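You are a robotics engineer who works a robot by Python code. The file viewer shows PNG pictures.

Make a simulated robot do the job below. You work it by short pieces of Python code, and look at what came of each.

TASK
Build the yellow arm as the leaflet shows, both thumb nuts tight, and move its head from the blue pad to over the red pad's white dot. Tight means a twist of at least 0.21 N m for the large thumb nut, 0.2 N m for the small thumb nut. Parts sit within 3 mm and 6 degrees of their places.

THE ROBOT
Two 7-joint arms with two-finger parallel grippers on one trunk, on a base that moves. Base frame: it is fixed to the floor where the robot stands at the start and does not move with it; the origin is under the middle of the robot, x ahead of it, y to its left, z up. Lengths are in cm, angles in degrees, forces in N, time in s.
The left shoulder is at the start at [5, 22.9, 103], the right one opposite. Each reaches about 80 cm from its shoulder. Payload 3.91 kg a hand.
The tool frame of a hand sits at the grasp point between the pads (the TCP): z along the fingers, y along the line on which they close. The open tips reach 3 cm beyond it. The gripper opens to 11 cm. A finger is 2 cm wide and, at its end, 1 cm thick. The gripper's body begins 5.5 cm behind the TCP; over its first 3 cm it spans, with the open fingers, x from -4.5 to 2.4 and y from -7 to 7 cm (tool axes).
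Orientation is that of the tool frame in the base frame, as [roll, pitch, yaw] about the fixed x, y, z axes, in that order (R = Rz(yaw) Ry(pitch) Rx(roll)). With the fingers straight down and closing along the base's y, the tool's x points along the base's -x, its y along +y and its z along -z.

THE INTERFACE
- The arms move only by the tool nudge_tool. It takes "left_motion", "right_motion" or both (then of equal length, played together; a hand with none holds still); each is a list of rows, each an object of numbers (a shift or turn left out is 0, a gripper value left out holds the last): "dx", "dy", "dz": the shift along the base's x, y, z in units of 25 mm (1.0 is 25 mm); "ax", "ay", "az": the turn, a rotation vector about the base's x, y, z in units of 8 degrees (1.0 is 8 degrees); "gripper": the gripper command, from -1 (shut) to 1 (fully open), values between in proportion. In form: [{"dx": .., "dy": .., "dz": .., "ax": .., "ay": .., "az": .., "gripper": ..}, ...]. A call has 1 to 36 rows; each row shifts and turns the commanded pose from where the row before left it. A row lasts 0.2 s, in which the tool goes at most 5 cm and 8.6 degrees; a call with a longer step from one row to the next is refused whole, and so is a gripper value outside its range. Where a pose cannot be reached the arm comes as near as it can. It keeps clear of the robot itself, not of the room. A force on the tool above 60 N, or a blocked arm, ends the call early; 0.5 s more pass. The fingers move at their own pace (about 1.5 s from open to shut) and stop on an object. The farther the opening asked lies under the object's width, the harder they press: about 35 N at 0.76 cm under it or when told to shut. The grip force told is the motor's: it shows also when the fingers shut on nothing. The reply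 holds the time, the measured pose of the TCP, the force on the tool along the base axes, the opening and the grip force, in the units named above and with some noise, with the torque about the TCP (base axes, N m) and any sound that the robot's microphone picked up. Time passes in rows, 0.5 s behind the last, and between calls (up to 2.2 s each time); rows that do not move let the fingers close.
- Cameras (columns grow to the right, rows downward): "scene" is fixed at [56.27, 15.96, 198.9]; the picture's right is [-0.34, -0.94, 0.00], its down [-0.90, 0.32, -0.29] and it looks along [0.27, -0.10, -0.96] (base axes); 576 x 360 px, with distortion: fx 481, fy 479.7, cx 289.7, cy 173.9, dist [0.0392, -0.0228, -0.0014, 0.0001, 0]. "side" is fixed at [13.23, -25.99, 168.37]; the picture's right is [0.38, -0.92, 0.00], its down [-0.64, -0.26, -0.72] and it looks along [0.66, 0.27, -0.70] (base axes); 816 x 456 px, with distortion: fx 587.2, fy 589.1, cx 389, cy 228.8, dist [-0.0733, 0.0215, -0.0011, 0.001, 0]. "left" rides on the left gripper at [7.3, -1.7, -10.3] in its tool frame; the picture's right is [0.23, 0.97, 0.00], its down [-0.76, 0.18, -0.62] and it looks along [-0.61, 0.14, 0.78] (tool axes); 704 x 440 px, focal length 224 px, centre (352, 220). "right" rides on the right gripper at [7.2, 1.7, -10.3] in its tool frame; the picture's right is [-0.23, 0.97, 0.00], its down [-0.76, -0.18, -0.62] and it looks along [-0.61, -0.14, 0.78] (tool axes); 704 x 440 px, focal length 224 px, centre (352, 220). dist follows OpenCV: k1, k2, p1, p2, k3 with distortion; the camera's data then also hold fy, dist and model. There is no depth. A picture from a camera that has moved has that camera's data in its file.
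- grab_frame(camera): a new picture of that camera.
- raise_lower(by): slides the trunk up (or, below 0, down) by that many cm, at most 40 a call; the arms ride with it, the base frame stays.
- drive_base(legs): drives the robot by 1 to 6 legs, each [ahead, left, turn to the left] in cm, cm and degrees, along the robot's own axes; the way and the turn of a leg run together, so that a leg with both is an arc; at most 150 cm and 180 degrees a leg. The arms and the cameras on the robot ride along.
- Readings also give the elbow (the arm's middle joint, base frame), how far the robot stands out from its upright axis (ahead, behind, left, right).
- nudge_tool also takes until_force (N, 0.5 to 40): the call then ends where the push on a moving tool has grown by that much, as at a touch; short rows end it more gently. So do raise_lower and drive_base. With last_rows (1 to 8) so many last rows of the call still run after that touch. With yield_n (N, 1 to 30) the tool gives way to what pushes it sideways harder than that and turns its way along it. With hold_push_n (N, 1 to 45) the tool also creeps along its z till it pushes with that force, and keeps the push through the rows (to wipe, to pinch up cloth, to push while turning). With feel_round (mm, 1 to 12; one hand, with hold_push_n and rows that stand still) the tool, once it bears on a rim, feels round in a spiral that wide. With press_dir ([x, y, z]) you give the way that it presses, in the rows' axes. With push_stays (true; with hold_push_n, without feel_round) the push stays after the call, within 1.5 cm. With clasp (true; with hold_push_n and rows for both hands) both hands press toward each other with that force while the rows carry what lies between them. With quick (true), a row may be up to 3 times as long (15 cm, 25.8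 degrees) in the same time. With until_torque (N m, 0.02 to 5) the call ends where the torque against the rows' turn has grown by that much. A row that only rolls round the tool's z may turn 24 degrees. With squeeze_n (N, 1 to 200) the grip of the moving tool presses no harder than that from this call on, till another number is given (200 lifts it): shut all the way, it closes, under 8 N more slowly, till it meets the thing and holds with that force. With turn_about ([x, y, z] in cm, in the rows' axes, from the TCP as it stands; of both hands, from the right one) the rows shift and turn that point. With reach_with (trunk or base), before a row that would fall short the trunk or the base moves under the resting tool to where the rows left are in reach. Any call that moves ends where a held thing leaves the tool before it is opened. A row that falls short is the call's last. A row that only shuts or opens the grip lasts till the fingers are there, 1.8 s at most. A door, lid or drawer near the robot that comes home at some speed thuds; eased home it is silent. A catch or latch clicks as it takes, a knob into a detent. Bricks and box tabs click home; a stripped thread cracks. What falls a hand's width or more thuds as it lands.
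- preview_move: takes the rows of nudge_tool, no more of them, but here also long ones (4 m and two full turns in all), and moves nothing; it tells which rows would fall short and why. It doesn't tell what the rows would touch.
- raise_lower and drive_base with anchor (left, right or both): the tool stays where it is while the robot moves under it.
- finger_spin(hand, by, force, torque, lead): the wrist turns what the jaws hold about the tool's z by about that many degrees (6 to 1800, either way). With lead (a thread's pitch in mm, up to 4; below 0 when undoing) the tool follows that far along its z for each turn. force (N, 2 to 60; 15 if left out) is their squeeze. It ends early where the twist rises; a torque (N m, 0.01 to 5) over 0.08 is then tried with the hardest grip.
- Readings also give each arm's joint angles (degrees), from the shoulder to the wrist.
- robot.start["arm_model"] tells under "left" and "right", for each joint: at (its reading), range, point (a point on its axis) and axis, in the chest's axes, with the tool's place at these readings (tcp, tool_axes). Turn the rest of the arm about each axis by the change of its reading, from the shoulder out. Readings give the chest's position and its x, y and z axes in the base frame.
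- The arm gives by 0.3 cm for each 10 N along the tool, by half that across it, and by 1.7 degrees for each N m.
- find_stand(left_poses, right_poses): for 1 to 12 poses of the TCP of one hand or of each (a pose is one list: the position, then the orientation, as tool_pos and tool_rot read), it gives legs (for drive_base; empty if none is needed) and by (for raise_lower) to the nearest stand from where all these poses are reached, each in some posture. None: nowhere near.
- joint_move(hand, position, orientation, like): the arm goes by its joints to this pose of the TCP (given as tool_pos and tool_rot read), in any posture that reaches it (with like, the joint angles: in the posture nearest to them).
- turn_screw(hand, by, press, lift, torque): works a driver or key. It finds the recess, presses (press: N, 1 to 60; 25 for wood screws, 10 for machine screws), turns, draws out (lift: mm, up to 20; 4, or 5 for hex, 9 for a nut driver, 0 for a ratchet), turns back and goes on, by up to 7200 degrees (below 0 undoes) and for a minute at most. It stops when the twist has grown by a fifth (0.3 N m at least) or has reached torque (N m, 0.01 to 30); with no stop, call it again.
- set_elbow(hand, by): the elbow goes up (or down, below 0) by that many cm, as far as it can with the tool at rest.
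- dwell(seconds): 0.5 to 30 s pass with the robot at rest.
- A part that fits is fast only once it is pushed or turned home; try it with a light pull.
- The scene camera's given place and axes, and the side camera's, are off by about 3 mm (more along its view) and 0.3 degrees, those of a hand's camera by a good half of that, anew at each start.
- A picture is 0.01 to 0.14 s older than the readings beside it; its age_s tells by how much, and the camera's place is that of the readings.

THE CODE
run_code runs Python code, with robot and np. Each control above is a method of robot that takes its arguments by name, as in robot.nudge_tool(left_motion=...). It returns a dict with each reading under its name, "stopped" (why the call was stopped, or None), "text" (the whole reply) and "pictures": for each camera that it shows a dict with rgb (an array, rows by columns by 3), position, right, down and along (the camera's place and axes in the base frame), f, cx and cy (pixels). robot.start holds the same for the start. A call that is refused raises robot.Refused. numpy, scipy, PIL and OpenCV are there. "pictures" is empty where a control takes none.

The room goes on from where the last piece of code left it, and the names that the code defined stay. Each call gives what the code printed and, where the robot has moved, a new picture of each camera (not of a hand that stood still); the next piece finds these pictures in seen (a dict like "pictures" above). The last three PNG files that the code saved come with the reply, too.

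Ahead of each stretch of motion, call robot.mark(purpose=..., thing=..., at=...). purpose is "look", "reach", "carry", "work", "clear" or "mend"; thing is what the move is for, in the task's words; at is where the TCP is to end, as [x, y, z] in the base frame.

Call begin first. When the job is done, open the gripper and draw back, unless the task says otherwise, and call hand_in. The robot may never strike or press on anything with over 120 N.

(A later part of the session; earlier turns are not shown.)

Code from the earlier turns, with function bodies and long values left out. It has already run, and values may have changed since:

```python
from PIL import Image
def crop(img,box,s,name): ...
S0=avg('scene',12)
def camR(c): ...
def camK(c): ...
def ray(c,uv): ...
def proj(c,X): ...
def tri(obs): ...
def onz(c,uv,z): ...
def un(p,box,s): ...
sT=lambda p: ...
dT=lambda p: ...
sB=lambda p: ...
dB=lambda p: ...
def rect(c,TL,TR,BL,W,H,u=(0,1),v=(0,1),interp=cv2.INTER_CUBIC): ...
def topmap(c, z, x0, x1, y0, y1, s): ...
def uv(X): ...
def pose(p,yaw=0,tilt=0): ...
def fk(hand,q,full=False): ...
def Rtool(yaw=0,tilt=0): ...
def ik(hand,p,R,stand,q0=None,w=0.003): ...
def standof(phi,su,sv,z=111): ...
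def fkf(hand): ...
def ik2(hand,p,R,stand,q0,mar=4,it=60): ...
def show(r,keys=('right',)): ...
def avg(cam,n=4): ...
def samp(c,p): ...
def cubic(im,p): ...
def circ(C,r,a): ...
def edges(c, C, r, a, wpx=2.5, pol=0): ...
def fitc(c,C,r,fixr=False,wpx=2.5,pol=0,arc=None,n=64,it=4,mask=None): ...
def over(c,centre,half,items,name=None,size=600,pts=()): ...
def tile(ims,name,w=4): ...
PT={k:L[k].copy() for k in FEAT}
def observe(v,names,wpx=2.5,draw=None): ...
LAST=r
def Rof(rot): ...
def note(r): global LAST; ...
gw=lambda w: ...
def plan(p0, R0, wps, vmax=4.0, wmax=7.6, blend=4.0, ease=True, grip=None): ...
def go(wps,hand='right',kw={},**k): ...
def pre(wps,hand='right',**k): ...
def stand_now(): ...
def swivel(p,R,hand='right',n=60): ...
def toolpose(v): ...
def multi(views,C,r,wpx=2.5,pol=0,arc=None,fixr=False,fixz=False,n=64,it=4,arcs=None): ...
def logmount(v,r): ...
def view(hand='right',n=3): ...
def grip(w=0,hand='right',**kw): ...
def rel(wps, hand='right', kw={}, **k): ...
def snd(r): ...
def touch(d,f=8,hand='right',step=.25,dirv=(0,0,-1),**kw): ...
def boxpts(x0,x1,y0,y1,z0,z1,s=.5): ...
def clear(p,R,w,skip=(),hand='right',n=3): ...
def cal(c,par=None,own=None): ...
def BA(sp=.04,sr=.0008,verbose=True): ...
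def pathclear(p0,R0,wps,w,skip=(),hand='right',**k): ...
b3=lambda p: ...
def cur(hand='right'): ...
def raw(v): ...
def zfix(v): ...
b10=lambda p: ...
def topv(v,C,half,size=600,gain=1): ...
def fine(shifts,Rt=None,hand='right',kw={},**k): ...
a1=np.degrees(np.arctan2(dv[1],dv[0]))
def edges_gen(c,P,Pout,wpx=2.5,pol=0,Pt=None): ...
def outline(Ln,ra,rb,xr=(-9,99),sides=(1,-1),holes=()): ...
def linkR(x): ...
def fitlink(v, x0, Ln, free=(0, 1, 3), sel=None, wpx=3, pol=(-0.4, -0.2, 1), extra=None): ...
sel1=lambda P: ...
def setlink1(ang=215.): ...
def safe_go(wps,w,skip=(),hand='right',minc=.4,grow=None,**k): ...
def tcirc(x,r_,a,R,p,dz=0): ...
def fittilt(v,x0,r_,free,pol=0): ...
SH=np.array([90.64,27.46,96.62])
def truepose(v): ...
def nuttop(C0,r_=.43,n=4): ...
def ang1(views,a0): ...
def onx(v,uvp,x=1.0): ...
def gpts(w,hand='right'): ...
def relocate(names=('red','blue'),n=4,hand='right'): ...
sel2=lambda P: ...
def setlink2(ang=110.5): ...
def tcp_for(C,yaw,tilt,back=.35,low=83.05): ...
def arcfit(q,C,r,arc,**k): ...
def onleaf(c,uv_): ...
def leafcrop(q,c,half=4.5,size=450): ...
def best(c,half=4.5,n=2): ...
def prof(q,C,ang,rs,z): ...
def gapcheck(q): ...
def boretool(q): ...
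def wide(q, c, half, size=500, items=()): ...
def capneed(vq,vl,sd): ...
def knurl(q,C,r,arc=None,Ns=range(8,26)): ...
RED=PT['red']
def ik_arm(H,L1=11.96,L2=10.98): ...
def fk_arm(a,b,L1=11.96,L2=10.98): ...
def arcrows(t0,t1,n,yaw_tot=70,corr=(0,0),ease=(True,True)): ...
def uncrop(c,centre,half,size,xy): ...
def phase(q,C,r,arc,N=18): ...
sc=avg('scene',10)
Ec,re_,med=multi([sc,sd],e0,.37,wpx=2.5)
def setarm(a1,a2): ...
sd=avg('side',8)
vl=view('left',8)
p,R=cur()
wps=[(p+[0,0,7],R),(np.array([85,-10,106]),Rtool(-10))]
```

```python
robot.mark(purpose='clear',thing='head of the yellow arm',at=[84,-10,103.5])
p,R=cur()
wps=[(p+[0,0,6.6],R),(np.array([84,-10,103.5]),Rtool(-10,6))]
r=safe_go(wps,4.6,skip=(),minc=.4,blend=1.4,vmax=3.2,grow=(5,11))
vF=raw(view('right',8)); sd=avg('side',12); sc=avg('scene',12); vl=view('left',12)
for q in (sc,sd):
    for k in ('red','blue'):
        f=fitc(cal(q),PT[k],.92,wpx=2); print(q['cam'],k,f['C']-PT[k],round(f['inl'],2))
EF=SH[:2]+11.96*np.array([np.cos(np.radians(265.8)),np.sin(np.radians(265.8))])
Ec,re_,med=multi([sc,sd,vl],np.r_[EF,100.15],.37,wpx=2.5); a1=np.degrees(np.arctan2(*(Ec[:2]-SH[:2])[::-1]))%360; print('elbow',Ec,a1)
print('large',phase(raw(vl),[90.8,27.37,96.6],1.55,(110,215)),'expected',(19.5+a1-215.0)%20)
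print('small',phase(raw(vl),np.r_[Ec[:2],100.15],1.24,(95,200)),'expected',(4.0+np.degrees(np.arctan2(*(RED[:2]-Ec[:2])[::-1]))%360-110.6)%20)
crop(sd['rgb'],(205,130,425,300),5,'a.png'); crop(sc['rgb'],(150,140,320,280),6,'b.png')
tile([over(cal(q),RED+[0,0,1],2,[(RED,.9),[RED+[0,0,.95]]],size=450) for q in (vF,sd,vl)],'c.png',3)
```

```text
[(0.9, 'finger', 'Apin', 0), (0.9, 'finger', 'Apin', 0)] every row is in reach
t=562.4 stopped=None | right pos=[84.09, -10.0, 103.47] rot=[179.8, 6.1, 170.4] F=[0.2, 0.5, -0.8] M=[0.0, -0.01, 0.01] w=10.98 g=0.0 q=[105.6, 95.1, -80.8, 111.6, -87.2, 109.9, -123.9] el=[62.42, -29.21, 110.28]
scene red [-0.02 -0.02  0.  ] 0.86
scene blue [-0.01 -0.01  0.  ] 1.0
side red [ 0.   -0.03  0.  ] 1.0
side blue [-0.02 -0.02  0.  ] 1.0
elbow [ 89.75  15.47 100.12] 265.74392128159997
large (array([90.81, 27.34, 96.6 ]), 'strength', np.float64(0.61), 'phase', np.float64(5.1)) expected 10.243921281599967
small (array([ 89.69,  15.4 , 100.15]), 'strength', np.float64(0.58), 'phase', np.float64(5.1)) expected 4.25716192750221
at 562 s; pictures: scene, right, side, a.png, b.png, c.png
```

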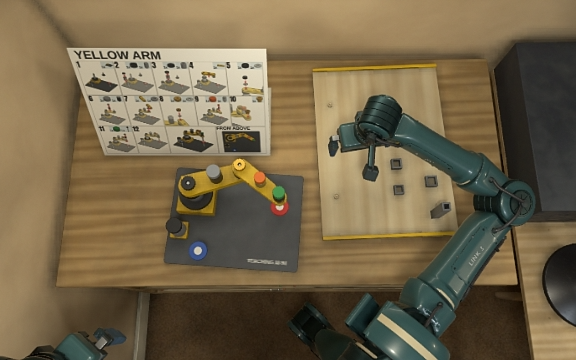

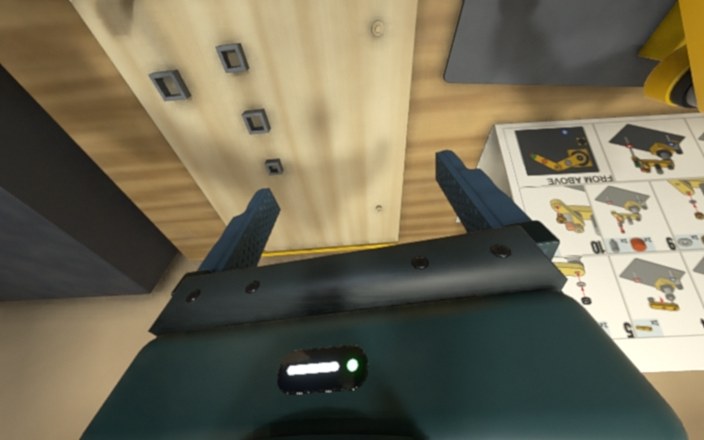

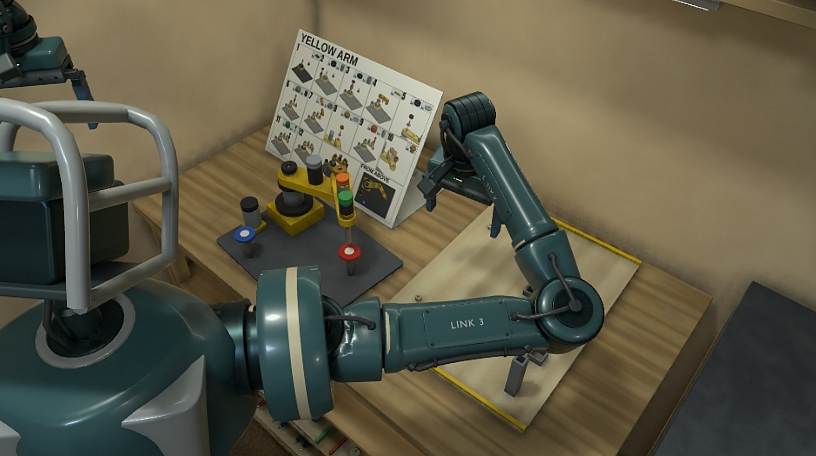

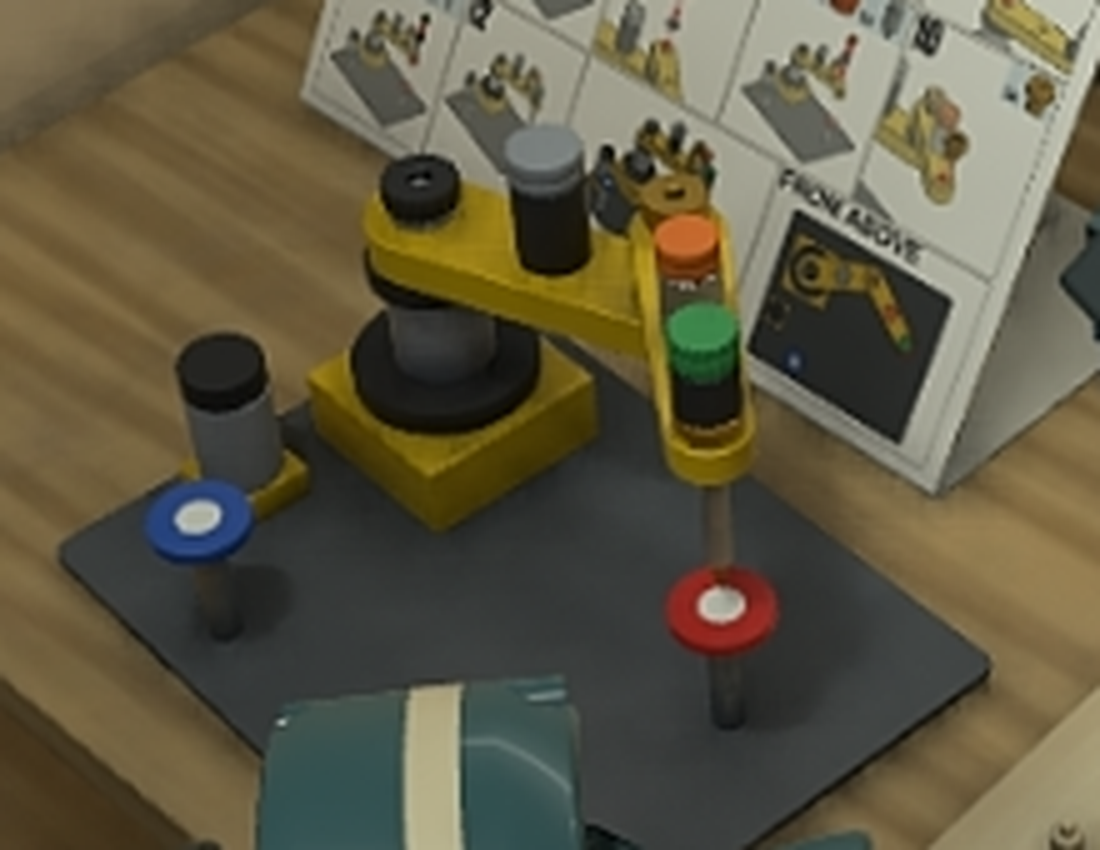

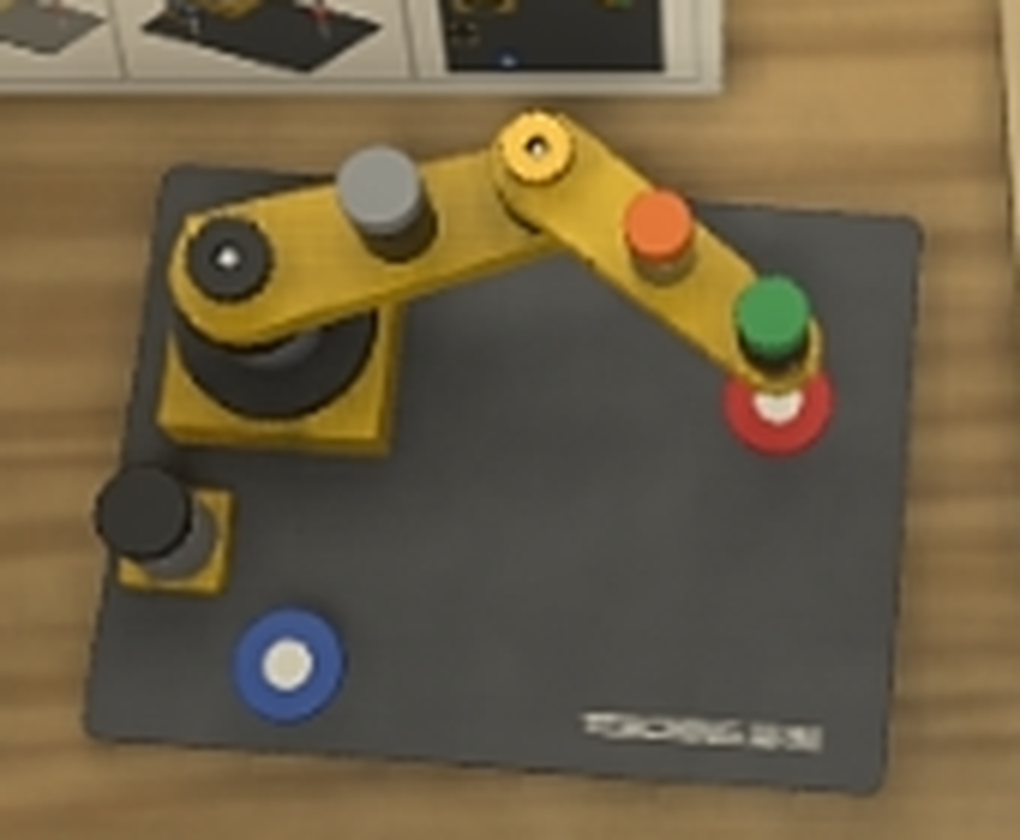

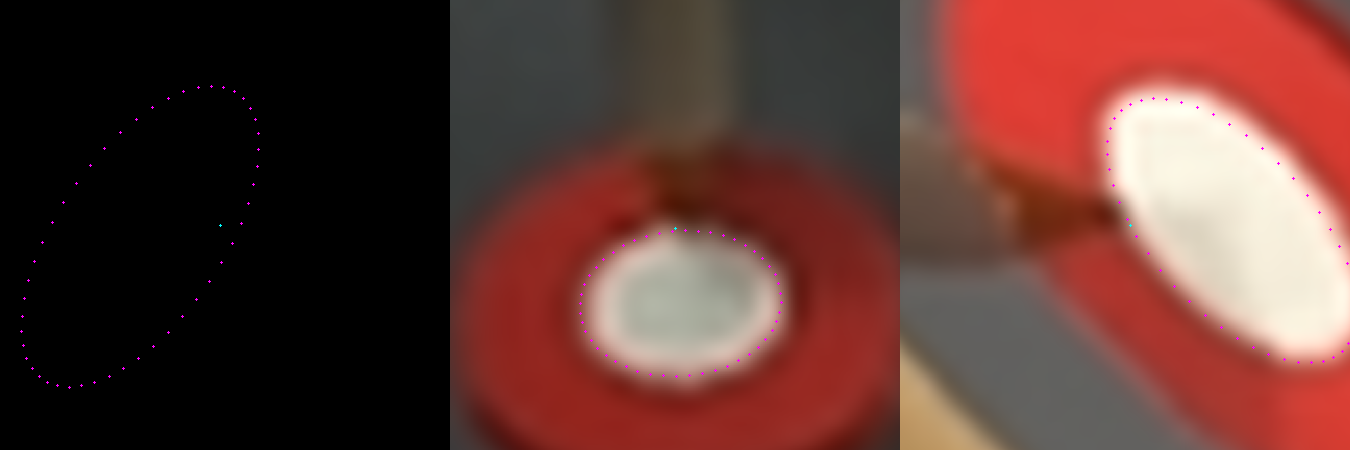

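```python
Cg,rg_,med=multi([sc,sd],np.r_[RED[:2],102.76],1.24,wpx=1.5,arcs=[[(-100,60)],[(120,280)]],fixr=True); print('green cap top',Cg,Cg[:2]-RED[:2],med)
obs=[]
for q,xy in ((sd,(684-450,232)),(vl,(1126-900,216))):
    c=cal(q); f=fitc(c,RED,.92,wpx=2.5); px=uncrop(c,RED+[0,0,1],2,450,xy); c2=dict(c); c2['position']=np.array(c['position'])-(f['C']-RED); obs.append((c2,px))
X,res=tri(obs); print('tip minus dot',X-RED,res)
print(LAST['left_width'],LAST['right_width'])
tile([np.asarray(Image.fromarray(q['rgb'])) for q in (S0,sc)],'a.png',2)
```

```text
green cap top [ 80.37   9.78 102.93] [ 0.   -0.08] 0.09758093037603546
tip minus dot [ 0.03 -0.04  0.94] [0.013283386259768833, 0.013283386259786464]
10.97 10.98
at 562 s; pictures: a.png
```

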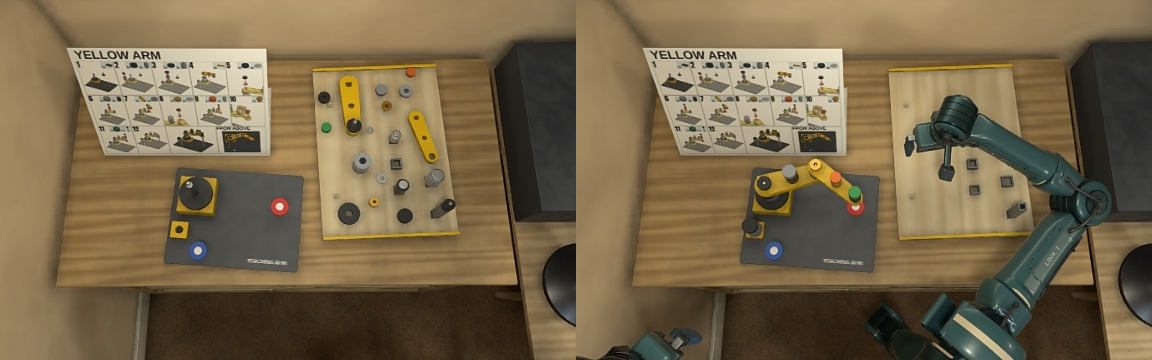

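Request:
hand_in()

```text
Handed in.
```

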